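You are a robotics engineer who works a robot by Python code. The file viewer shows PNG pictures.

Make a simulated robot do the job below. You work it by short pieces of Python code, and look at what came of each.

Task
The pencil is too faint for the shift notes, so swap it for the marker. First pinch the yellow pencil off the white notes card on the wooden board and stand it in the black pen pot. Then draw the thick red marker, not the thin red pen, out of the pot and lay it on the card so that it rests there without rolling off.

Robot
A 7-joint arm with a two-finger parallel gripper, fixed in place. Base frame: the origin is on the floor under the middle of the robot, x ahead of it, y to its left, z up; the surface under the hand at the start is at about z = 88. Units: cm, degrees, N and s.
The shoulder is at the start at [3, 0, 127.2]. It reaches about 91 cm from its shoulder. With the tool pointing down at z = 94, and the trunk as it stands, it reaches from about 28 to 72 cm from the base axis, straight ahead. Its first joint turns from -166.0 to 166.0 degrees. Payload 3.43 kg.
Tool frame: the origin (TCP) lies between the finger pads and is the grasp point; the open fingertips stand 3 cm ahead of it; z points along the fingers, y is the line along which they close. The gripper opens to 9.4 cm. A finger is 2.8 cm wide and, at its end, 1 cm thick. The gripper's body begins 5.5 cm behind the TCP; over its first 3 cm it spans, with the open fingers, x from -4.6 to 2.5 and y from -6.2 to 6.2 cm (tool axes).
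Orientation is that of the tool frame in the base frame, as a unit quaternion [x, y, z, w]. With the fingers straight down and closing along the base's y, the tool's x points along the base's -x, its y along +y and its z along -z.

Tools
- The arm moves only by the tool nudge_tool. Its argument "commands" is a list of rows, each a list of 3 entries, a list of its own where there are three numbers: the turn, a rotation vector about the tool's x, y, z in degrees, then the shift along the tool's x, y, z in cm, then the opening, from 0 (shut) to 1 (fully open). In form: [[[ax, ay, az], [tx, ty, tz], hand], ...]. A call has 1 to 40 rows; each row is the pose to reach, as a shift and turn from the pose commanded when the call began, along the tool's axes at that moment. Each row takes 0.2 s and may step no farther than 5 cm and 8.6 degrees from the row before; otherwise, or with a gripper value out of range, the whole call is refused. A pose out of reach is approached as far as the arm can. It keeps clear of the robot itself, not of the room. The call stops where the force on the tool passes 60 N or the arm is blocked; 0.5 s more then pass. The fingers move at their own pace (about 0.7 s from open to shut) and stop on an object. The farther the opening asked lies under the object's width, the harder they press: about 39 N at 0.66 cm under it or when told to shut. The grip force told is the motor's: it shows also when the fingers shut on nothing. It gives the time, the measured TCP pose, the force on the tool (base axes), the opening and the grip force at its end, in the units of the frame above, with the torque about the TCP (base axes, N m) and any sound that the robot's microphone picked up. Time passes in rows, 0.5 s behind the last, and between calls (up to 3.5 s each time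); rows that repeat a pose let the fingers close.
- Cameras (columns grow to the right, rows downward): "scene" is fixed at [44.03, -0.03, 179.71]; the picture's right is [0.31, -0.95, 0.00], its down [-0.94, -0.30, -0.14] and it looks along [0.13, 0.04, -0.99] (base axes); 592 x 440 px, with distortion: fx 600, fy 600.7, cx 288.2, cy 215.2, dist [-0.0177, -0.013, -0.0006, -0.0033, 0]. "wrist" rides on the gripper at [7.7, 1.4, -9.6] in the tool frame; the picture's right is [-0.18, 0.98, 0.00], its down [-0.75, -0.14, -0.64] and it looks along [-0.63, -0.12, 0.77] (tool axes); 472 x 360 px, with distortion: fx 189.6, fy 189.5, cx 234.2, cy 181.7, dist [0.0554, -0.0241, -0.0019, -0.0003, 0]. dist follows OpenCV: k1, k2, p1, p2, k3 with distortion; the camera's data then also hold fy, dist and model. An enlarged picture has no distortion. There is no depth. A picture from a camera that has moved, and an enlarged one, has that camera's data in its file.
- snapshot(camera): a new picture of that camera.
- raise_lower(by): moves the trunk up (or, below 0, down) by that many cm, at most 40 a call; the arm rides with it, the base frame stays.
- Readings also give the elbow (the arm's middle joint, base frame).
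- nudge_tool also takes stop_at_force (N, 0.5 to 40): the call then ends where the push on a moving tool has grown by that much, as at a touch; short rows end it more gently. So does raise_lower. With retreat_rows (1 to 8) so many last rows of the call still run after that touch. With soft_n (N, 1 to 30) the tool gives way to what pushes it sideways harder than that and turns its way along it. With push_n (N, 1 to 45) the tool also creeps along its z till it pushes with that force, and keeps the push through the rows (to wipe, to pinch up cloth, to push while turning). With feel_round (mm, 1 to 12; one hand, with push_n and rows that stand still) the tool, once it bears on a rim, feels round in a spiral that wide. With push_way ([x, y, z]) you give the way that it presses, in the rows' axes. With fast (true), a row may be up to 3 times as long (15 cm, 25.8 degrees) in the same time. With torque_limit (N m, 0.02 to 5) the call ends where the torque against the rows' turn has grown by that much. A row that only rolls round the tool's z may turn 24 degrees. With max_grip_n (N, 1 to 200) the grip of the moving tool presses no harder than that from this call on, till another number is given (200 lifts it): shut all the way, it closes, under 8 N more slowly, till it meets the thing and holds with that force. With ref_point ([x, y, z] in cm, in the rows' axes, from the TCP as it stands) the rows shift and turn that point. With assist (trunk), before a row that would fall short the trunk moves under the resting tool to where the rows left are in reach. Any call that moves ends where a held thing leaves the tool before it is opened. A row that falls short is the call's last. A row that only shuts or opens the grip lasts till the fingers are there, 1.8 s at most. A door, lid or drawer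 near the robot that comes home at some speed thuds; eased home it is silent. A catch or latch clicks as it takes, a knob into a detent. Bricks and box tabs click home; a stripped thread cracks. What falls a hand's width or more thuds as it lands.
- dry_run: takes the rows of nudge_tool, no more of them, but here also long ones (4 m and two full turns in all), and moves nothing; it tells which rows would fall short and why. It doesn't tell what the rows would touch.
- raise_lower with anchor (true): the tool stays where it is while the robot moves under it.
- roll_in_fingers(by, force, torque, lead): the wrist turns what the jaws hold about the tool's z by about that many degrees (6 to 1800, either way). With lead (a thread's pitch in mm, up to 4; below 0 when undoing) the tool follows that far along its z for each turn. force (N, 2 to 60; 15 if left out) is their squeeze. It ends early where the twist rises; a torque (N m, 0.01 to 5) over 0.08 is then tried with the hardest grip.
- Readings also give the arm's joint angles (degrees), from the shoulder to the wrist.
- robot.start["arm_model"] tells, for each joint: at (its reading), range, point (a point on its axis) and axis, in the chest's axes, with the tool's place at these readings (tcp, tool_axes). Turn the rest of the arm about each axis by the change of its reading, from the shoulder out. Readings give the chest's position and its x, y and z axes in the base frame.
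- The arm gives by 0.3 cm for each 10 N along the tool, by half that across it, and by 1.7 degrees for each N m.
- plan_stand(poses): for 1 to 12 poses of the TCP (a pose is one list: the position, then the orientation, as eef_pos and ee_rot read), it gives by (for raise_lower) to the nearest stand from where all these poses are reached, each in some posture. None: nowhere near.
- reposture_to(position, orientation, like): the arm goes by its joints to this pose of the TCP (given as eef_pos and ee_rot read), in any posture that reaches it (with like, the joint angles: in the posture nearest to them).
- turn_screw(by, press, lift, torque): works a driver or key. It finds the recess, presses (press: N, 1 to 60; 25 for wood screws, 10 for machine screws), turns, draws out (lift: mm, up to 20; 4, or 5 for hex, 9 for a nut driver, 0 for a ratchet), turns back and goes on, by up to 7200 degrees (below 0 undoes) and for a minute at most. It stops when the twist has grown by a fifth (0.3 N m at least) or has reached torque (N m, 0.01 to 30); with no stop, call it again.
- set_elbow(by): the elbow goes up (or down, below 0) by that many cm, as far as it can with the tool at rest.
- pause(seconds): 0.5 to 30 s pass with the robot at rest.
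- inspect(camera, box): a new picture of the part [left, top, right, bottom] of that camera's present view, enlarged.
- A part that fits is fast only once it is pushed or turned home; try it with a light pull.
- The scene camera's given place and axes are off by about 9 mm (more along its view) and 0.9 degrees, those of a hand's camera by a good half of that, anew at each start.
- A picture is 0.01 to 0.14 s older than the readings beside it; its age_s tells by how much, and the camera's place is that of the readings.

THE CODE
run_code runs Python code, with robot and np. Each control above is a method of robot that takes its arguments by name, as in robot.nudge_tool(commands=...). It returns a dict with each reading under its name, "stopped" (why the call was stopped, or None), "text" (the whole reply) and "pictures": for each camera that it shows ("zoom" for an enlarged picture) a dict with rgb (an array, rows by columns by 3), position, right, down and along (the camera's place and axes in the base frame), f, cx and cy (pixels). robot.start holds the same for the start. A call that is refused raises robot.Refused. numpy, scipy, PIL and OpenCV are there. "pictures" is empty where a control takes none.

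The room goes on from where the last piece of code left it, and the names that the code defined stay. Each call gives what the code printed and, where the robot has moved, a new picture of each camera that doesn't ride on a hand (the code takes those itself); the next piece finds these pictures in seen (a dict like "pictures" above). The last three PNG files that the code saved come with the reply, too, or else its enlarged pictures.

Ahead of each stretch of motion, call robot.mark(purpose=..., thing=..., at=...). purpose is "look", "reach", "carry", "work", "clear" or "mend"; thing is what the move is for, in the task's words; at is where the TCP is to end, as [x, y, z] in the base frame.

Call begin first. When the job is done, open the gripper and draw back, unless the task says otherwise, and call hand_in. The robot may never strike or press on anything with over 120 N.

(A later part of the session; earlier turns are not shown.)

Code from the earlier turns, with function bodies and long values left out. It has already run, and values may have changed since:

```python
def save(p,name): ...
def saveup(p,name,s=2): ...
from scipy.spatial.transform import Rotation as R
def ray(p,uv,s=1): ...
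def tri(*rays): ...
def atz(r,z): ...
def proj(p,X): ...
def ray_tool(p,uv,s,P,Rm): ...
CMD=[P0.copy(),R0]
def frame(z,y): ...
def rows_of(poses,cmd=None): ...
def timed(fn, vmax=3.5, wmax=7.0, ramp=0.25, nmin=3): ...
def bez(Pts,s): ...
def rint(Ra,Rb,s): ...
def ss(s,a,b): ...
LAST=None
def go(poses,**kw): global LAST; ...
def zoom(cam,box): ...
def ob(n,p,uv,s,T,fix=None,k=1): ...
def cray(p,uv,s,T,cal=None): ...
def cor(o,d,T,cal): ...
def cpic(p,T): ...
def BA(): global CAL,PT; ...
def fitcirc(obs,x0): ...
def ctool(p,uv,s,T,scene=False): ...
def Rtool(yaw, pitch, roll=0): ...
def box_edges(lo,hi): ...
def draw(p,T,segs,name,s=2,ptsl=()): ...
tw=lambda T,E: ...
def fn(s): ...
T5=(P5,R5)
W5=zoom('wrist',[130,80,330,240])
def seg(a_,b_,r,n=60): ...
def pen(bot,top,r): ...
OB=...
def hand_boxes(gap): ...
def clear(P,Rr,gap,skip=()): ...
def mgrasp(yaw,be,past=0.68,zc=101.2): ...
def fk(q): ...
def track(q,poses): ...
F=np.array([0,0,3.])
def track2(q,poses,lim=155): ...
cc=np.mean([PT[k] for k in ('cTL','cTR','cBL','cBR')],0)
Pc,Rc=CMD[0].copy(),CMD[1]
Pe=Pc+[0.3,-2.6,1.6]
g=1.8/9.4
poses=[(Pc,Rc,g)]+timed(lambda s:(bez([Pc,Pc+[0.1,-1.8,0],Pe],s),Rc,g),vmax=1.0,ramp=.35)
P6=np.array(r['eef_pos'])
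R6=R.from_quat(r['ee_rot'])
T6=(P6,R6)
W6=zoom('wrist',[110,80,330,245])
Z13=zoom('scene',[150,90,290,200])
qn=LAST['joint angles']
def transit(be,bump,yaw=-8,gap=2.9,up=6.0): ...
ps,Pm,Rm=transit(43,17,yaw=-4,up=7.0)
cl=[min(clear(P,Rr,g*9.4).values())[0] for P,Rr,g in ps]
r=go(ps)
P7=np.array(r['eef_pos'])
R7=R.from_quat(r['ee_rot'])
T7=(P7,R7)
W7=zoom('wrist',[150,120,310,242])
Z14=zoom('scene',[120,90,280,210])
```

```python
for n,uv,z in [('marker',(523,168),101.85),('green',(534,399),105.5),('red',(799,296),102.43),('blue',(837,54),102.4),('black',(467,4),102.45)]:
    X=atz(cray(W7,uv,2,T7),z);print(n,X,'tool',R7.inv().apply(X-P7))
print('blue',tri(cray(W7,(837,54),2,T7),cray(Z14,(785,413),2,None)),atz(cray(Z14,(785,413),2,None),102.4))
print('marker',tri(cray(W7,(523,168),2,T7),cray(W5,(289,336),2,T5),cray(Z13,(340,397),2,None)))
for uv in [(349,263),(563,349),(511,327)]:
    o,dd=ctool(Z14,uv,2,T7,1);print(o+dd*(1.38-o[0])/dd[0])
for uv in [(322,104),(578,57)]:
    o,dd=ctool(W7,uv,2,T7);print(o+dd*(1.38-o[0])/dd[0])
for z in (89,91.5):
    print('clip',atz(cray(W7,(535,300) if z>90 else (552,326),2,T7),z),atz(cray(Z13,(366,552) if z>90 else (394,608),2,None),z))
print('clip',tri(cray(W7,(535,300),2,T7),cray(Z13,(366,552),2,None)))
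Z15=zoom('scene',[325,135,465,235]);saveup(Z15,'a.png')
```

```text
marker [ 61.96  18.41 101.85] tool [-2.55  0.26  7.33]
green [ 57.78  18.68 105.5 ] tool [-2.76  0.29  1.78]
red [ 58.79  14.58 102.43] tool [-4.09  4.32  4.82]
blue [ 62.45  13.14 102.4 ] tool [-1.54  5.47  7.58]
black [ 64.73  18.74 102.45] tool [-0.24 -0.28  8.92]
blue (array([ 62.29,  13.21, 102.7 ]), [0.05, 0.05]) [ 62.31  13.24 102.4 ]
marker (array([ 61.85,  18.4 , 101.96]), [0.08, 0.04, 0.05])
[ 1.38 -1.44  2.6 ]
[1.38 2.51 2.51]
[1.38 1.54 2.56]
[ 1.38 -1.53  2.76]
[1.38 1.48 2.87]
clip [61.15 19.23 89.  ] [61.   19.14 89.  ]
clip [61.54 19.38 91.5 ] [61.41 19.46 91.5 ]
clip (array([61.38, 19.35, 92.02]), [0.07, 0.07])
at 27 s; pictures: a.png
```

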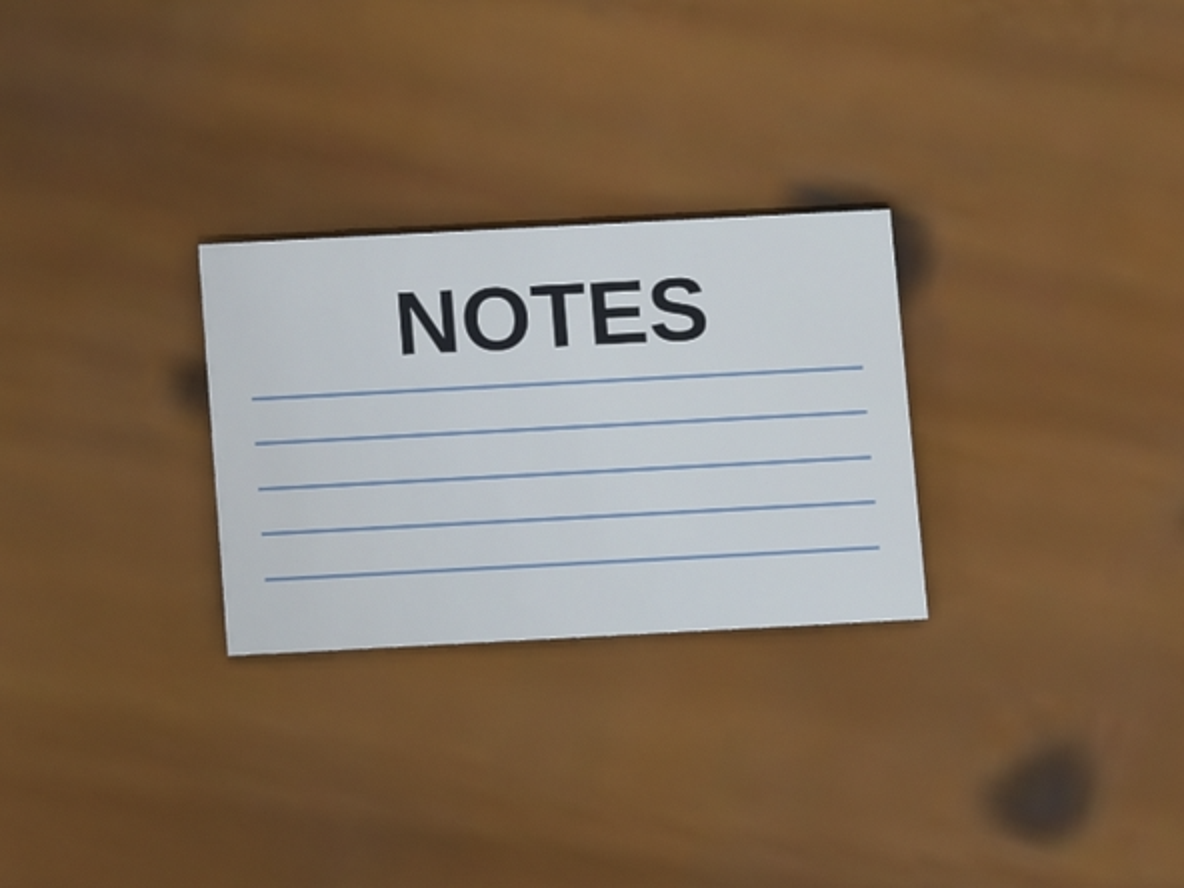

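```python
PT['marker']=np.array([61.9,18.43,101.9]);OB['marker']=seg([61.9,18.43,88.5],PT['marker']-[0,0,.5],.9)
Pm,Rm=mgrasp(-4,43,past=0.78,zc=100.6)
off=np.array([0.05,-0.05,0]);Pc=CMD[0].copy();Pt=Pm+off
poses=timed(lambda s:(bez([Pc,Pt+[-0.5,0.03,4.5],Pt+[-0.2,0.0,2],Pt],s),Rm,2.9/9.4),vmax=0.9,ramp=.35)
print(Pm,[min(clear(P-off,Rr,2.8).values()) for P,Rr,g in poses])
print(robot.dry_run(commands=rows_of(poses))['text'])
robot.mark(purpose='reach',thing='thick red marker',at=Pm.tolist())
r=go(poses)
P8=np.array(r['eef_pos']);R8=R.from_quat(r['ee_rot']);T8=(P8,R8)
print(P8-Pm,np.degrees((R8*CMD[1].inv()).as_rotvec()))
W8=zoom('wrist',[150,110,310,232]);saveup(W8,'w.png')
Z16=zoom('scene',[140,105,260,195]);saveup(Z16,'a.png')
```

```text
[ 59.54  18.6  101.62] [(1.57, 'f+0'), (1.49, 'f+0'), (1.31, 'f+0'), (1.08, 'f+0'), (0.93, 'f+1'), (0.9, 'f+1'), (0.89, 'f+1'), (0.64, 'f+0'), (0.5, 'f+0'), (0.5, 'f+0'), (0.5, 'f+0'), (0.5, 'f+0'), (0.5, 'f+0')]
every row is in reach
t: 29.9
eef_pos: [59.5, 18.68, 101.73]
ee_rot: [0.917, -0.034, 0.397, 0.013]
force: [-0.1, 0.3, 0.4]
ft_torque: [-0.02, 0.0, -0.03]
finger_gap: 2.77
grip_force: 0.1
joint angles: [-66.5, 73.0, -55.0, 107.7, 148.8, 22.6, 94.2]
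elbow: [19.98, 31.53, 135.9]
joints allow a turn about the tool's z of: [100.0, -320.0]
trunk travel left (down, up): [-28.2, 30.8]
chest position: [0.04, 0.09, 127.28]
chest axes: [[1.0, 0.0, -0.0002], [0.0, 1.0, -0.0002], [0.0002, 0.0002, 1.0]]
[-0.04  0.08  0.11] [ 0.19  0.17 -0.17]
at 30 s; pictures: scene, w.png, a.png
```

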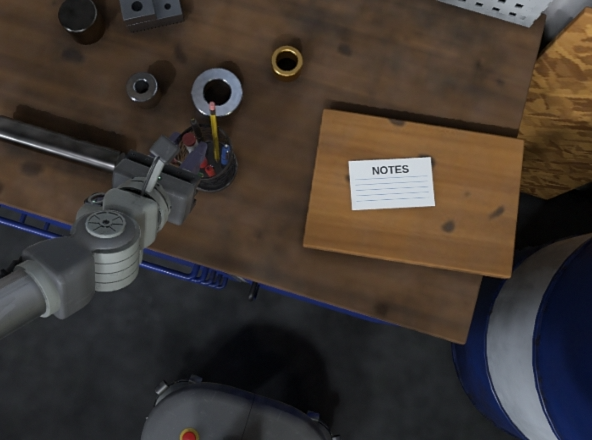

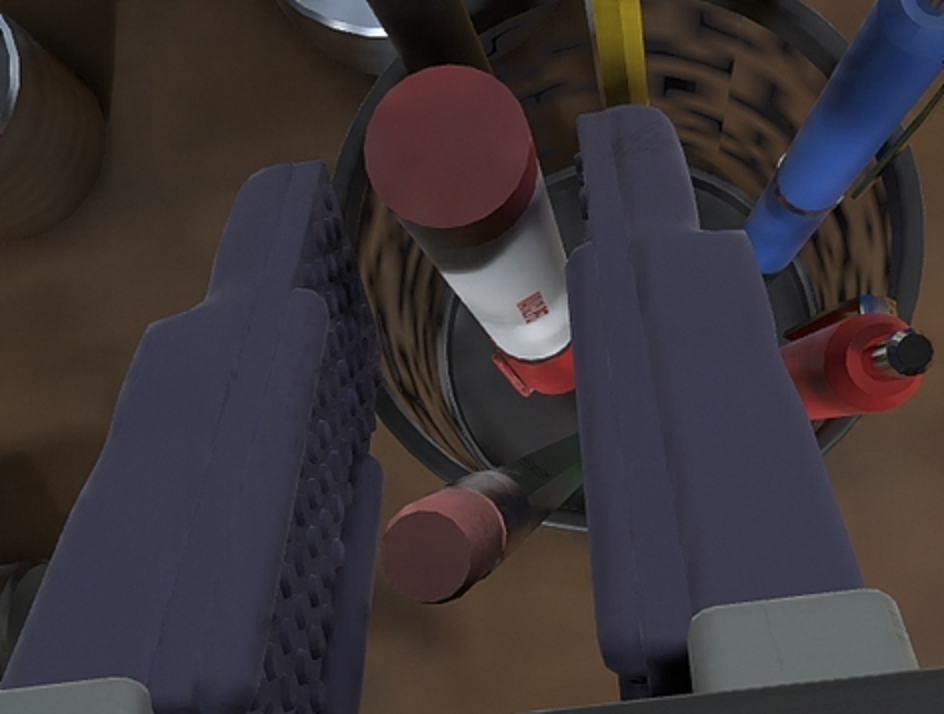

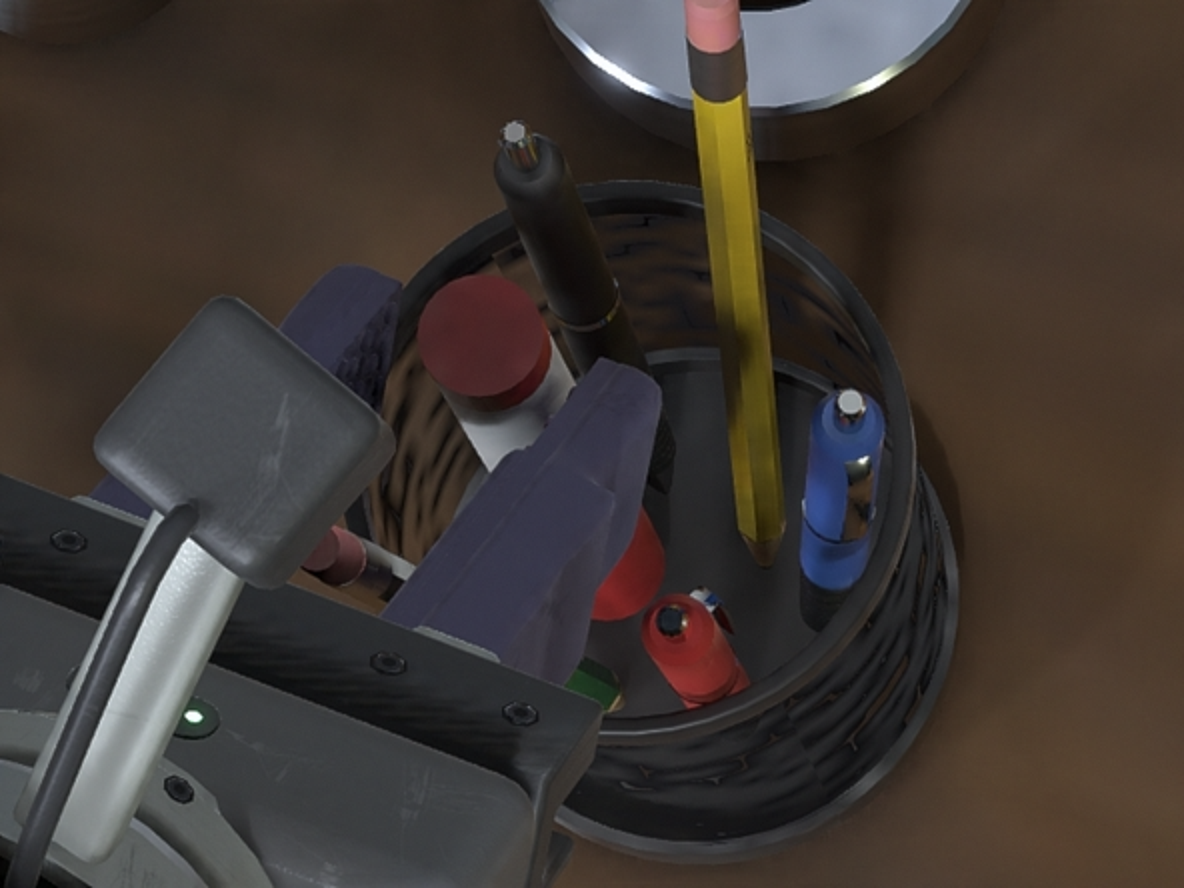

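```python
M=tri(cray(W8,(448,147),2,T8),cray(W7,(523,168),2,T7));print(M)
M=tri(cray(W8,(448,147),2,T8),cray(Z16,(480,336),2,None));print(M)
M=atz(cray(W8,(448,147),2,T8),101.9);print(M,R8.inv().apply(M-P8))
Gp=atz(cray(W8,(427,556),2,T8),105.5);print(Gp,R8.inv().apply(Gp-P8))
print('corner nominal',P8+R8.apply([1.4,0,3]))
for p,uv,T in [(W8,(322,161),T8),(W8,(578,114),T8),(Z16,(403,285),None),(Z16,(604,359),None)]:
    print(atz(cray(p,uv,2,T),100.8))
print('scene marker',atz(cray(Z16,(480,336),2,None),101.9))
print('dia',np.linalg.norm(atz(cray(W8,(365,147),2,T8),101.9)-atz(cray(W8,(531,147),2,T8),101.9)))
```

```text
(array([ 61.97,  18.39, 101.84]), [0.02, 0.02])
(array([ 61.64,  18.27, 102.7 ]), [0.01, 0.01])
[ 61.96  18.37 101.9 ] [1.82 0.13 1.69]
[ 57.79  18.65 105.5 ] [ 1.58  0.15 -3.83]
corner nominal [ 62.64  18.45 100.7 ]
[ 62.59  19.96 100.8 ]
[ 62.41  16.97 100.8 ]
[ 62.44  19.96 100.8 ]
[ 62.26  16.96 100.8 ]
scene marker [ 61.82  18.45 101.9 ]
dia 1.7557876434982425
at 30 s; pictures: none, as the robot has not moved
```

```python
Pt=CMD[0]+[0.1,-0.1,-0.1]
robot.mark(purpose='reach',thing='thick red marker',at=Pt.tolist())
r=go([(Pt,Rm,2.4/9.4),(Pt,Rm,0.0)],max_grip_n=25)
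P9=np.array(r['eef_pos']);R9=R.from_quat(r['ee_rot']);T9=(P9,R9)
W9=zoom('wrist',[150,110,310,232]);saveup(W9,'w.png')
Z17=zoom('scene',[140,105,260,195]);saveup(Z17,'a.png')
```

```text
t: 31.0
eef_pos: [59.68, 18.47, 101.59]
ee_rot: [0.917, -0.033, 0.397, 0.013]
force: [0.2, 0.0, 1.3]
ft_torque: [0.02, 0.02, 0.0]
finger_gap: 1.55
grip_force: 24.0
joint angles: [-66.2, 73.3, -55.0, 107.5, 148.9, 22.8, 94.1]
elbow: [20.13, 31.4, 135.64]
joints allow a turn about the tool's z of: [100.0, -320.0]
trunk travel left (down, up): [-28.2, 30.8]
chest position: [0.03, 0.09, 127.28]
chest axes: [[1.0, 0.0, -0.0001], [0.0, 1.0, -0.0002], [0.0001, 0.0002, 1.0]]
at 31 s; pictures: scene, w.png, a.png
```

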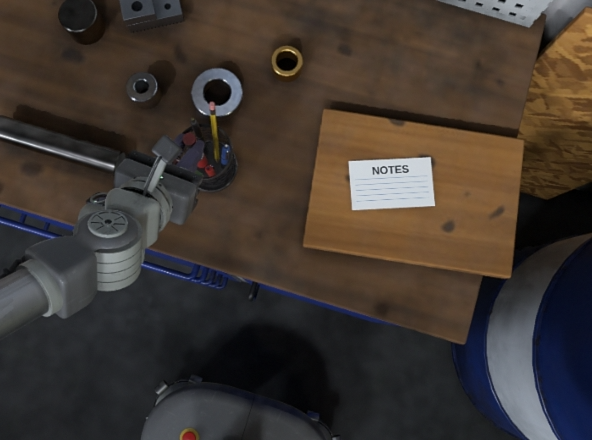

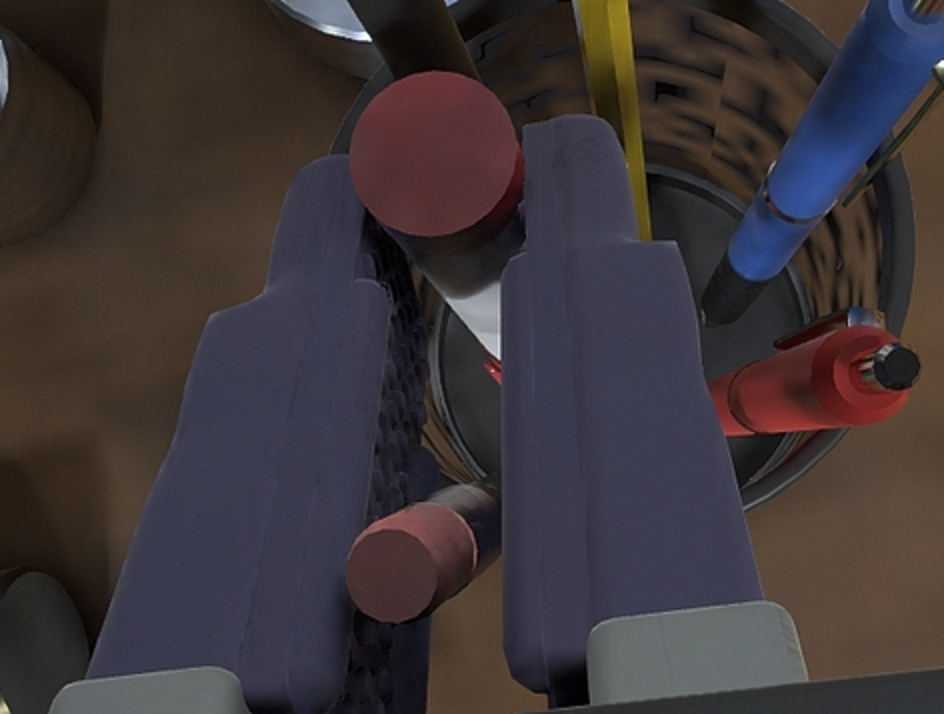

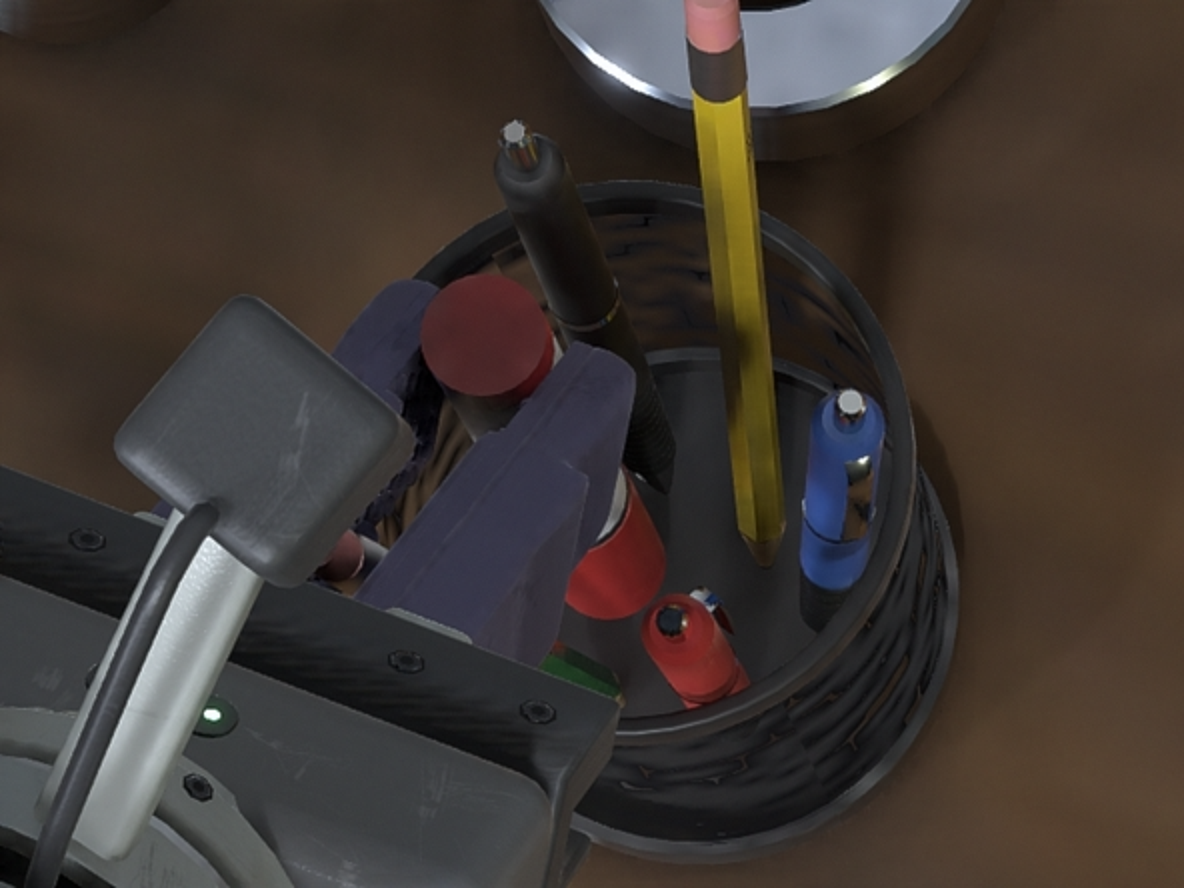

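```python
Mtop=atz(cray(W9,(434,153),2,T9),101.9);print(Mtop)
Mt=R9.inv().apply(Mtop-P9);Mb=R9.inv().apply(Mtop-[0,-0.05,13.9]-P9);Mc=(Mt+Mb)/2
del OB['marker']
OB['yellow']=seg([62.77,16.17,88],[66.47,16.28,105.1],.4);OB['blue']=pen([61.8,15,88],np.array([62.35,13.2,102.45]),.55)
def mclear(P,Rr):
    S=np.array([s[0] for s in seg(P+Rr.apply(Mt),P+Rr.apply(Mb),1,30)])
    return min((round(float((np.linalg.norm(S[:,None]-np.array([s[0] for s in v])[None],axis=2)-np.array([s[1] for s in v])).min()-0.97),2),n) for n,v in OB.items())
def lowest(P,Rr):
    return min((round(float(min((P+Rr.apply(a_))[2] for e in box_edges(*bx) for a_ in e)),2),k) for k,bx in hand_boxes(1.6).items())
qn=LAST['joint angles']
yl=115;Rl=Rtool(yl,133);ctr=np.r_[cc[:2],90.47+0.95]+0.4*Rl.apply([0,1,0]);Pl=ctr-Rl.apply(Mc)
print(Pl,Pl+Rl.apply(Mt),Pl+Rl.apply(Mb),lowest(Pl,Rl),clear(Pl,Rl,3))
Pc=CMD[0].copy();Pu=Pc+[-0.1,0.15,14.5]
lift=timed(lambda s:(Pc+(Pu-Pc)*s,Rm,0.0),vmax=1.8,ramp=.35)
Ph2=Pl+[0,0,2.5]
carry=timed(lambda s:(bez([Pu,Pu+[0.5,-4,4],Pl+[0,-1,22],Ph2],s),rint(Rm,Rl,ss(s,0.0,0.9)),0.0),vmax=2.8,wmax=6.5,ramp=.25)
Q=track2(qn,lift+carry,160)
for (P,Rr,g),q in zip(lift+carry,Q): print(P,mclear(P,Rr),min(clear(P,Rr,1.6).values()),np.round(q))
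print(robot.dry_run(commands=rows_of(lift[1::3]+lift[-1:]+carry+[(Pl,Rl,0)]))['text'])
```

```text
[ 61.9   18.37 101.9 ]
[64.57 -4.61 93.67] [64.38 -4.35 91.44] [ 70.24 -16.95  91.4 ] (90.52, 'f+0') {'black': (6.56, 'wrist'), 'blue': (1.44, 'wrist'), 'red': (3.38, 'cam'), 'green': (4.23, 'wrist'), 'yellow': (5.08, 'wrist'), 'pot': (1.31, 'cam')}
[ 59.69  18.45 101.59] (-0.22, 'black') (0.29, 'f+1') [-66.  73. -55. 108. 149.  23.  94.]
[ 59.68  18.45 102.02] (-0.18, 'black') (0.31, 'f+1') [-66.  73. -55. 108. 148.  23.  94.]
[ 59.68  18.46 103.01] (-0.09, 'black') (0.32, 'f-1') [-66.  71. -55. 108. 147.  22.  94.]
[ 59.67  18.48 104.49] (0.05, 'black') (0.33, 'f-1') [-66.  69. -55. 109. 145.  21.  94.]
[ 59.65  18.49 106.2 ] (0.21, 'black') (0.56, 'f-1') [-66.  66. -55. 110. 143.  20.  94.]
[ 59.64  18.51 107.91] (0.38, 'black') (1.6, 'f-0') [-66.  63. -55. 110. 141.  19.  93.]
[ 59.63  18.53 109.63] (0.54, 'black') (2.79, 'f-0') [-66.  59. -55. 110. 138.  17.  93.]
[ 59.62  18.55 111.35] (0.71, 'black') (4.02, 'f+0') [-65.  56. -55. 111. 136.  15.  93.]
[ 59.61  18.56 113.05] (0.89, 'black') (5.3, 'f+0') [-65.  53. -54. 111. 133.  13.  93.]
[ 59.6   18.58 114.54] (1.04, 'black') (6.57, 'f+0') [-64.  50. -53. 111. 131.  11.  93.]
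[ 59.59  18.59 115.53] (1.18, 'black') (7.45, 'f+0') [-64.  47. -52. 111. 130.   9.  93.]
[ 59.59  18.59 115.96] (1.34, 'black') (7.84, 'f+0') [-63.  47. -51. 111. 129.   8.  93.]
[ 59.59  18.6  116.02] (1.36, 'black') (7.9, 'f+0') [-63.  46. -51. 111. 129.   8.  93.]
[ 59.59  18.57 116.05] (1.37, 'black') (7.93, 'f+0') [-63.  46. -51. 111. 129.   8.  93.]
[ 59.61  18.41 116.2 ] (1.46, 'black') (8.07, 'f-0') [-63.  46. -51. 111. 128.   8.  93.]
[ 59.68  17.93 116.53] (1.78, 'black') (8.36, 'f-0') [-62.  45. -50. 111. 127.   8.  92.]
[ 59.8   17.23 116.86] (2.39, 'blue') (8.63, 'f-0') [-59.  43. -47. 111. 123.   6.  91.]
[ 59.94  16.43 117.11] (1.44, 'blue') (8.79, 'f-0') [-54.  40. -42. 110. 118.   4.  89.]
[ 60.11  15.51 117.28] (0.63, 'blue') (8.96, 'f-0') [-45.  36. -31. 109. 112.  -2.  85.]
[ 60.3   14.52 117.37] (1.08, 'blue') (9.19, 'f-0') [-32.  33. -16. 108. 112.  -8.  74.]
[ 60.51  13.49 117.37] (2.57, 'blue') (9.51, 'f-0') [-22.  32.  -5. 107. 117. -13.  60.]
[ 60.71  12.48 117.29] (4.33, 'blue') (9.95, 'f-0') [-15.  32.   2. 106. 121. -17.  47.]
[ 60.91  11.5  117.16] (6.01, 'blue') (10.16, 'f-0') [-10.  33.   8. 104. 124. -21.  36.]
[ 61.11  10.55 116.98] (7.54, 'blue') (10.13, 'f-0') [ -6.  34.  12. 102. 126. -25.  26.]
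[ 61.3    9.6  116.75] (8.87, 'blue') (10.2, 'f-0') [ -3.  35.  15. 101. 127. -28.  18.]
[ 61.5    8.67 116.46] (10.0, 'blue') (10.38, 'f-0') [ -1.  36.  17.  99. 128. -32.  10.]
[ 61.7    7.75 116.14] (10.88, 'blue') (10.67, 'f-0') [  0.  37.  18.  97. 128. -35.   3.]
[ 61.89   6.83 115.76] (11.49, 'blue') (10.89, 'f-0') [  1.  38.  19.  96. 128. -38.  -4.]
[ 62.09   5.92 115.33] (11.75, 'yellow') (10.97, 'f-0') [  2.  40.  20.  94. 127. -41. -10.]
[ 62.29   5.   114.84] (11.9, 'blue') (11.18, 'f-0') [  2.  41.  20.  93. 126. -44. -15.]
[ 62.49   4.09 114.29] (11.89, 'blue') (11.53, 'f-0') [  2.  42.  20.  92. 125. -46. -21.]
[ 62.69   3.17 113.67] (11.95, 'blue') (12.0, 'f-0') [  2.  44.  20.  91. 123. -48. -26.]
[ 62.9    2.24 112.95] (12.1, 'blue') (11.53, 'cam') [  2.  45.  20.  90. 121. -50. -31.]
[ 63.11   1.3  112.13] (12.34, 'blue') (10.28, 'cam') [  2.  47.  19.  89. 119. -51. -35.]
[ 63.33   0.35 111.18] (12.69, 'blue') (8.87, 'cam') [  1.  48.  18.  88. 117. -52. -39.]
[ 63.55  -0.63 110.02] (13.15, 'blue') (7.47, 'cam') [  1.  50.  17.  87. 114. -53. -43.]
[ 63.79  -1.66 108.57] (13.75, 'blue') (6.55, 'cam') [  0.  52.  16.  87. 111. -53. -46.]
[ 64.05  -2.77 106.53] (14.54, 'blue') (4.62, 'cam') [ -0.  55.  14.  86. 108. -53. -49.]
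[ 64.29  -3.73 104.03] (15.35, 'blue') (3.35, 'cam') [ -1.  58.  12.  85. 105. -53. -50.]
[ 64.44  -4.3  101.66] (16.06, 'blue') (2.46, 'cam') [ -1.  61.  11.  84. 103. -52. -49.]
[64.52 -4.56 99.62] (16.25, 'pot') (1.92, 'cam') [ -1.  64.  11.  83. 102. -51. -48.]
[64.55 -4.64 98.06] (16.33, 'pot') (1.81, 'cam') [ -2.  66.  10.  81. 101. -50. -47.]
[64.57 -4.64 97.01] (16.34, 'pot') (1.89, 'cam') [ -2.  67.  10.  81. 101. -50. -46.]
[64.57 -4.62 96.42] (16.33, 'pot') (1.92, 'cam') [ -2.  68.  10.  80. 101. -50. -46.]
[64.57 -4.61 96.2 ] (16.33, 'pot') (1.93, 'cam') [ -2.  68.  10.  80. 100. -50. -46.]
[64.57 -4.61 96.17] (16.33, 'pot') (1.93, 'cam') [ -2.  68.  10.  80. 100. -50. -46.]
every row is in reach
at 31 s; pictures: scene
```

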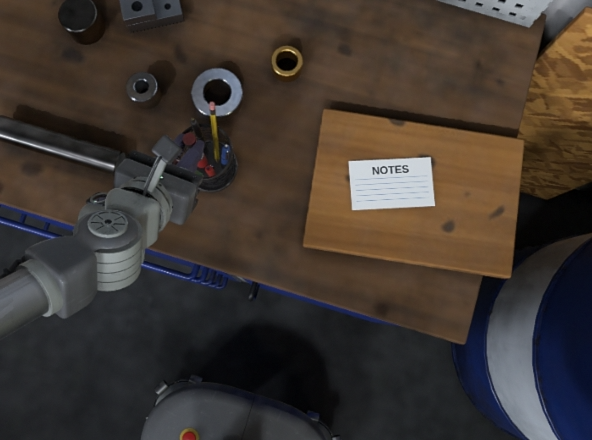

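```python
Pc=CMD[0].copy();Pu=Pc+[-0.15,0.15,16.0]
lift=timed(lambda s:(Pc+(Pu-Pc)*s,Rm,0.0),vmax=1.8,ramp=.38)
robot.mark(purpose='carry',thing='thick red marker',at=Pu.tolist())
r=go(lift)
P10=np.array(r['eef_pos']);R10=R.from_quat(r['ee_rot']);T10=(P10,R10)
W10=zoom('wrist',[150,110,310,232]);saveup(W10,'w.png')
Z18=zoom('scene',[110,85,270,205]);draw(Z18,None,tw(T10,[(Mt,Mb)]),'a.png')
for yl in (120,125,130,135):
    Rl=Rtool(yl,133);ctr=np.r_[cc[:2],90.47+0.95]+0.3*Rl.apply([0,1,0]);Pl=ctr-Rl.apply(Mc);print(yl,clear(Pl,Rl,3))
```

```text
t: 34.4
eef_pos: [59.52, 18.63, 117.48]
ee_rot: [0.917, -0.034, 0.397, 0.013]
force: [-0.5, 0.2, 0.4]
ft_torque: [0.0, -0.02, -0.03]
finger_gap: 1.55
grip_force: 23.8
joint angles: [-61.5, 42.5, -47.9, 110.3, 127.3, 4.6, 91.8]
elbow: [17.83, 21.85, 152.42]
joints allow a turn about the tool's z of: [120.0, -330.0]
trunk travel left (down, up): [-28.2, 30.8]
chest position: [0.04, 0.09, 127.28]
chest axes: [[1.0, 0.0, -0.0003], [0.0, 1.0, -0.0002], [0.0003, 0.0002, 1.0]]
120 {'black': (8.1, 'wrist'), 'blue': (2.67, 'wrist'), 'red': (3.12, 'wrist'), 'green': (4.1, 'wrist'), 'yellow': (7.06, 'wrist'), 'pot': (2.51, 'cam')}
125 {'black': (9.74, 'wrist'), 'blue': (4.32, 'wrist'), 'red': (3.58, 'wrist'), 'green': (5.07, 'wrist'), 'yellow': (8.85, 'wrist'), 'pot': (4.09, 'cam')}
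130 {'black': (11.52, 'wrist'), 'blue': (6.08, 'wrist'), 'red': (4.98, 'wrist'), 'green': (6.8, 'wrist'), 'yellow': (10.28, 'body'), 'pot': (5.91, 'cam')}
135 {'black': (13.13, 'body'), 'blue': (7.29, 'body'), 'red': (6.73, 'wrist'), 'green': (8.82, 'wrist'), 'yellow': (11.51, 'body'), 'pot': (7.61, 'wrist')}
at 34 s; pictures: scene, w.png, a.png
```

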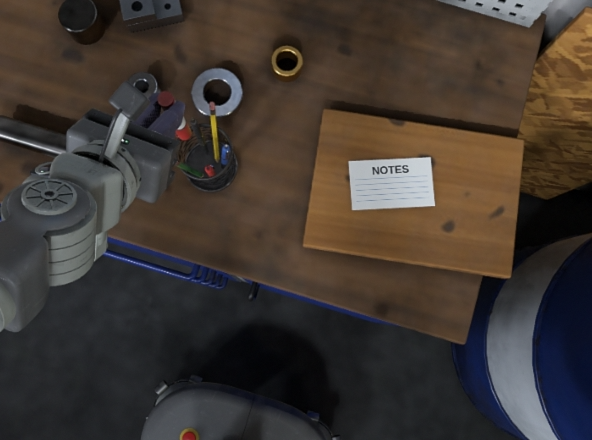

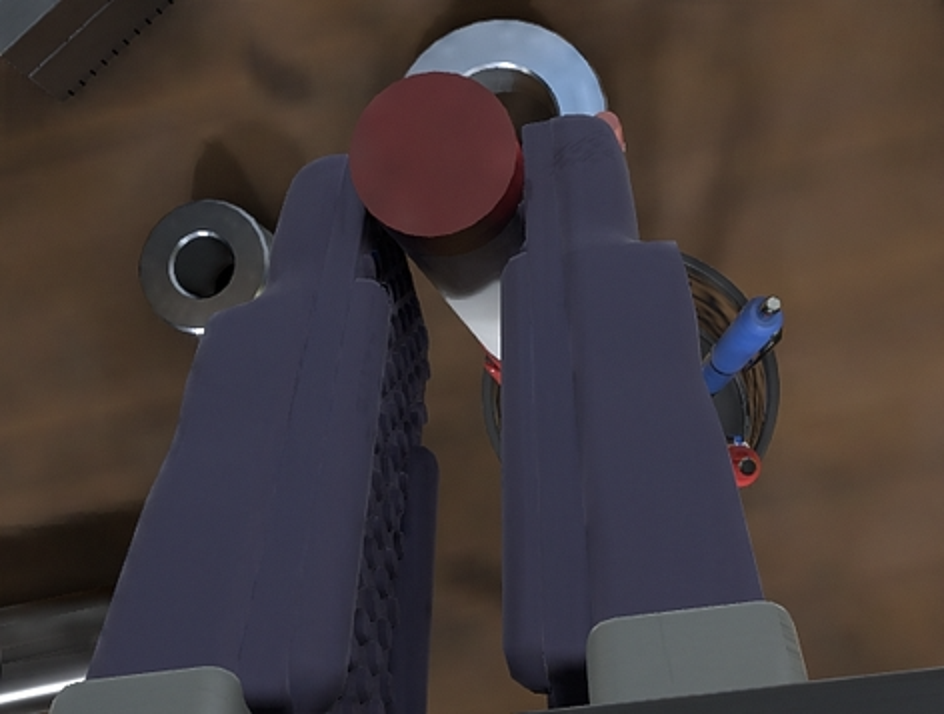

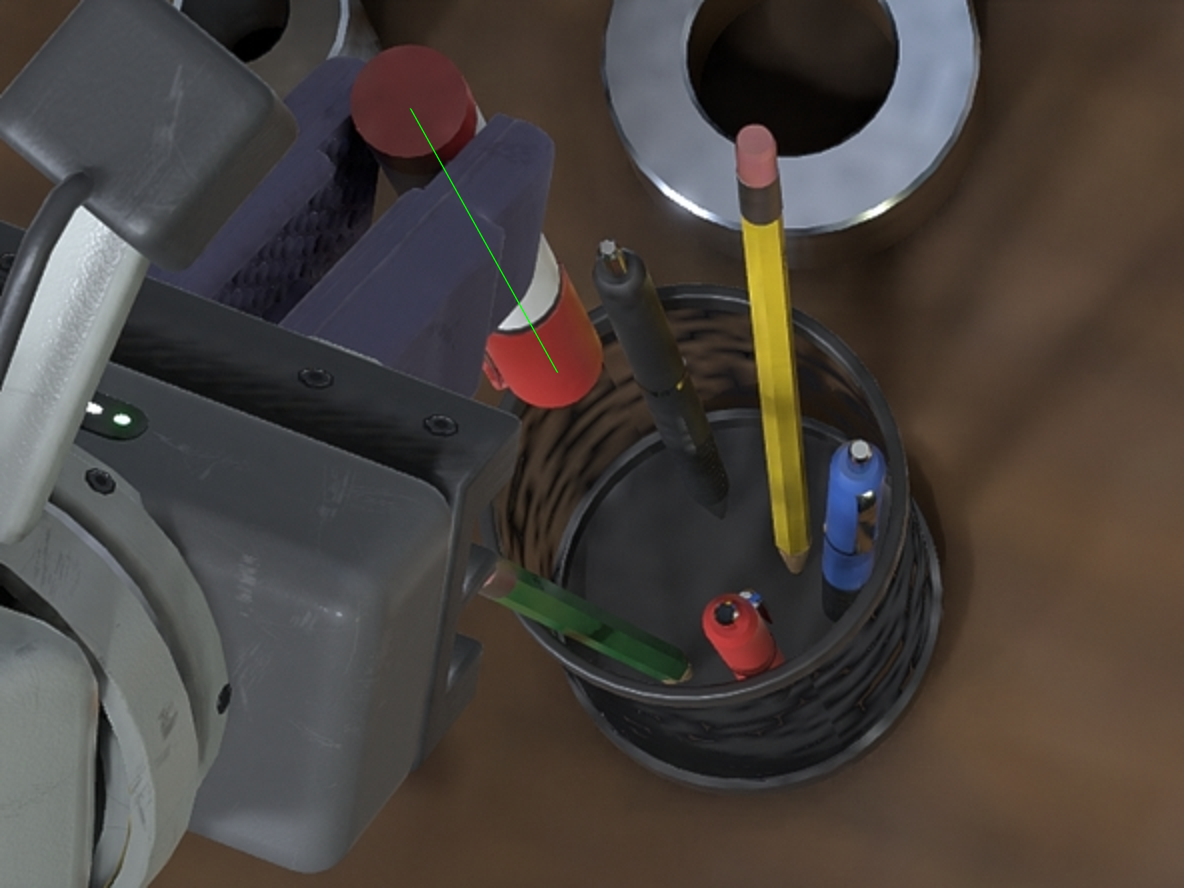

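```python
qn=LAST['joint angles']
yl=124;Rl=Rtool(yl,133);ctr=np.r_[cc[:2],90.47+0.95]+0.3*Rl.apply([0,1,0]);Pl=ctr-Rl.apply(Mc)
Pu=CMD[0].copy();Ph2=Pl+[0,0,2.0]
carry=timed(lambda s:(bez([Pu,Pu+[0.3,-4,4],Pl+[0,-1,20],Ph2],s),rint(Rm,Rl,ss(s,0.0,0.9)),0.0),vmax=2.8,wmax=6.5,ramp=.25)
print(len(carry),min(mclear(P,Rr) for P,Rr,g in carry),min(min(clear(P,Rr,1.6).values()) for P,Rr,g in carry),min((P+Rr.apply(Mb))[2] for P,Rr,g in carry))
dr=robot.dry_run(commands=rows_of(carry+[(Pl,Rl,0)]));print(dr['text']);assert dr['text'].startswith('every')
robot.mark(purpose='carry',thing='thick red marker',at=Ph2.tolist())
r=go(carry)
P11=np.array(r['eef_pos']);R11=R.from_quat(r['ee_rot']);T11=(P11,R11)
print(P11-CMD[0],np.degrees((R11*CMD[1].inv()).as_rotvec()),P11+R11.apply(Mt),P11+R11.apply(Mb))
W11=zoom('wrist',[150,110,310,232]);saveup(W11,'w.png')
Z19=zoom('scene',[325,130,465,235]);draw(Z19,None,tw(T11,[(Mt,Mb)]),'a.png')
```

```text
34 (1.73, 'blue') (3.93, 'cam') 93.39921025953498
every row is in reach
t: 41.3
eef_pos: [63.56, -4.95, 95.52]
ee_rot: [0.438, 0.82, -0.173, 0.325]
force: [-0.3, -0.2, -0.4]
ft_torque: [-0.02, 0.01, 0.01]
finger_gap: 1.55
grip_force: 23.9
joint angles: [-2.6, 65.6, 6.5, 87.8, 90.6, -42.3, -40.6]
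elbow: [37.53, 2.11, 139.41]
joints allow a turn about the tool's z of: [250.0, -130.0]
trunk travel left (down, up): [-28.2, 30.8]
chest position: [0.05, 0.08, 127.28]
chest axes: [[1.0, 0.0, -0.0003], [0.0, 1.0, 0.0], [0.0003, 0.0, 1.0]]
[ 0.02  0.16 -0.15] [-0.14 -0.16 -0.2 ] [63.34 -4.73 93.29] [ 71.06 -16.28  93.3 ]
at 41 s; pictures: scene, w.png, a.png
```

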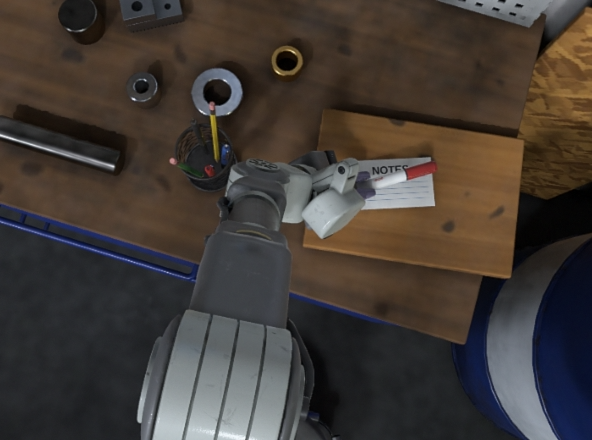

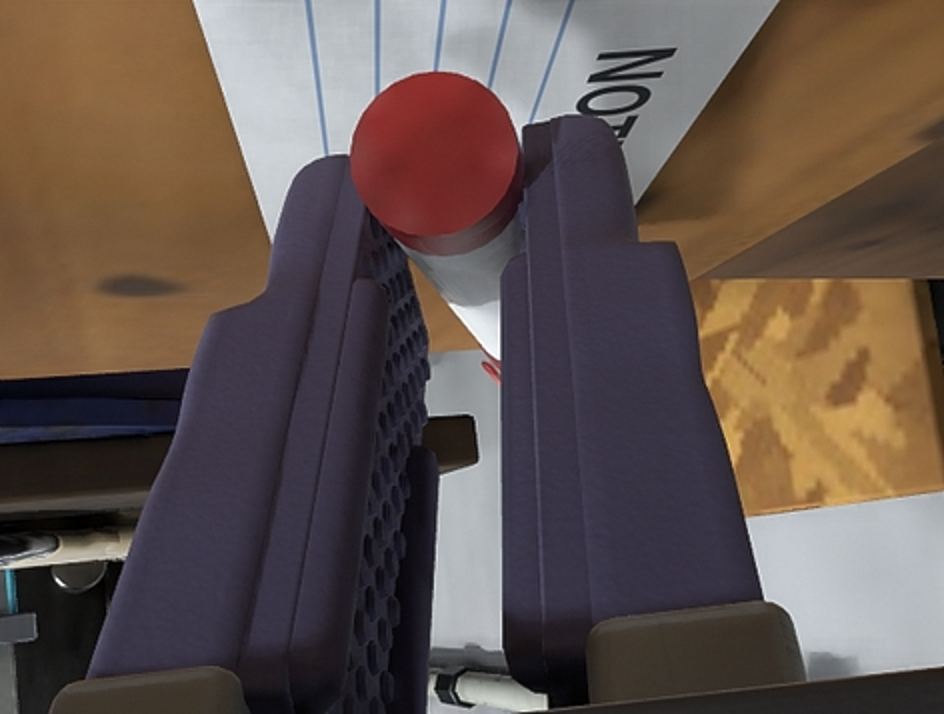

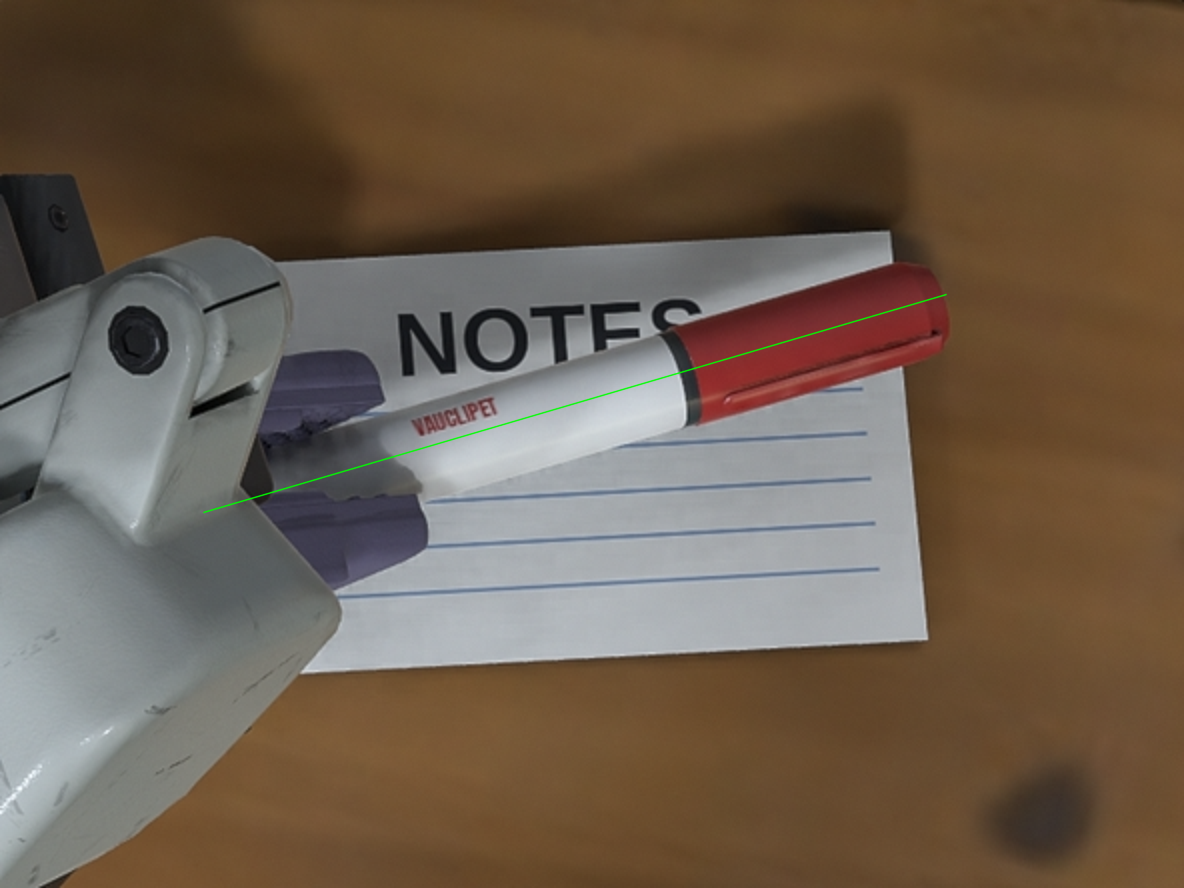

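```python
Pc=CMD[0].copy()
dz=np.cumsum([0.2,0.35,0.35,0.3,0.2,0.15,0.1]+[0.07]*10)
poses=[(Pc+[0,-0.1*min(1,d/1.5),-d],Rl,0.0) for d in dz]
robot.mark(purpose='carry',thing='thick red marker',at=Pl.tolist())
r=go(poses,stop_at_force=2.0)
P12=np.array(r['eef_pos']);R12=R.from_quat(r['ee_rot']);T12=(P12,R12)
print(P12+R12.apply(Mt),P12+R12.apply(Mb),lowest(P12,R12))
W12=zoom('wrist',[150,110,310,232]);saveup(W12,'w.png')
Z20=zoom('scene',[325,130,465,235]);draw(Z20,None,tw(T12,[(Mt,Mb)]),'a.png')
```

```text
t: 44.7
eef_pos: [63.43, -5.07, 93.75]
ee_rot: [0.435, 0.822, -0.173, 0.324]
force: [0.5, -0.1, -0.5]
ft_torque: [0.0, 0.01, -0.02]
finger_gap: 1.55
grip_force: 24.0
joint angles: [-2.9, 68.0, 5.9, 86.7, 88.9, -41.7, -38.8]
elbow: [37.95, 2.16, 137.47]
joints allow a turn about the tool's z of: [210.0, -130.0]
trunk travel left (down, up): [-28.2, 30.8]
chest position: [0.04, 0.07, 127.28]
chest axes: [[1.0, 0.0, -0.0003], [0.0, 1.0, 0.0], [0.0003, 0.0, 1.0]]
stopped in row 15: the force on the tool changed by as much as was asked; the commanded pose now lies on the row's line, as far along as the tool got
[63.2  -4.85 91.52] [ 70.99 -16.36  91.51] (90.6, 'f+0')
at 45 s; pictures: scene, w.png, a.png
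```

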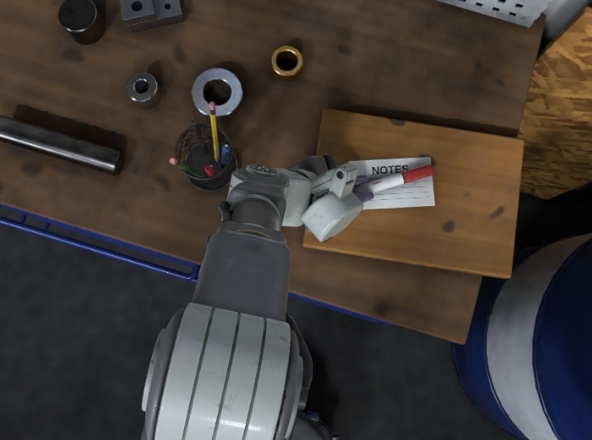

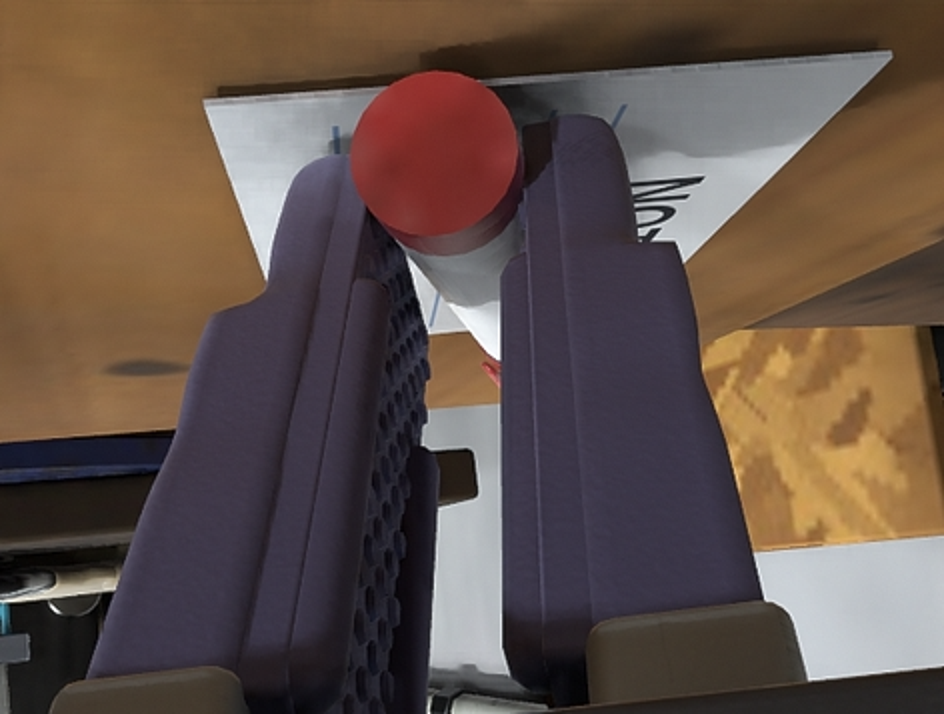

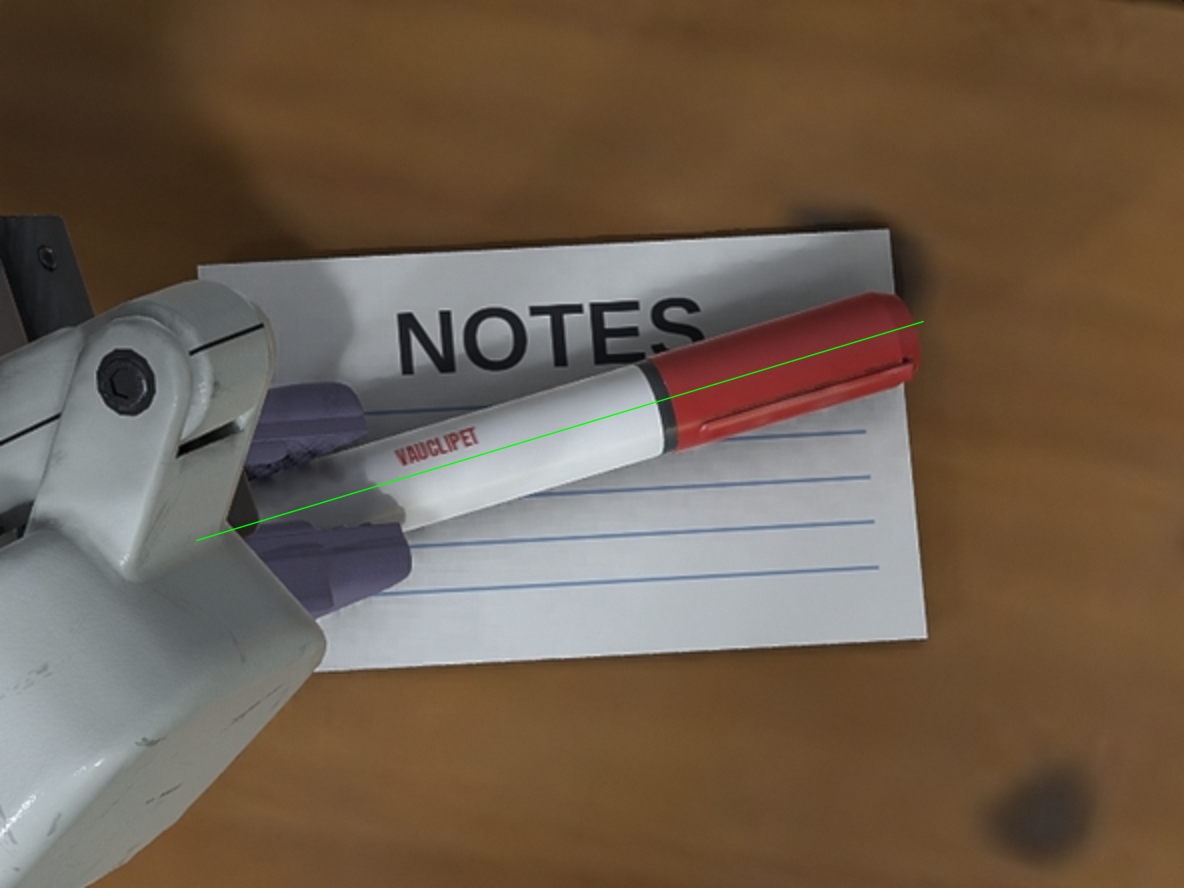

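```python
Pc,Rc=CMD[0].copy(),CMD[1]
Pt=Pc+[0,0,-0.1]
robot.mark(purpose='clear',thing='thick red marker',at=Pt.tolist())
r=go([(Pt,Rc,0.0),(Pt,Rc,2.3/9.4)])
W13=zoom('wrist',[150,110,310,232]);saveup(W13,'w.png')
Z21=zoom('scene',[325,130,465,235]);saveup(Z21,'a.png')
```

```text
t: 45.8
eef_pos: [63.45, -5.18, 93.65]
ee_rot: [0.435, 0.822, -0.173, 0.324]
force: [0.0, 1.4, 0.7]
ft_torque: [0.03, 0.04, 0.0]
finger_gap: 2.31
grip_force: 0.0
joint angles: [-2.9, 68.2, 5.8, 86.7, 88.7, -41.5, -38.5]
elbow: [38.41, 2.12, 137.23]
joints allow a turn about the tool's z of: [210.0, -130.0]
trunk travel left (down, up): [-28.2, 30.8]
chest position: [0.05, 0.07, 127.28]
chest axes: [[1.0, -0.0001, -0.0003], [0.0001, 1.0, 0.0], [0.0003, 0.0, 1.0]]
at 46 s; pictures: scene, w.png, a.png
```

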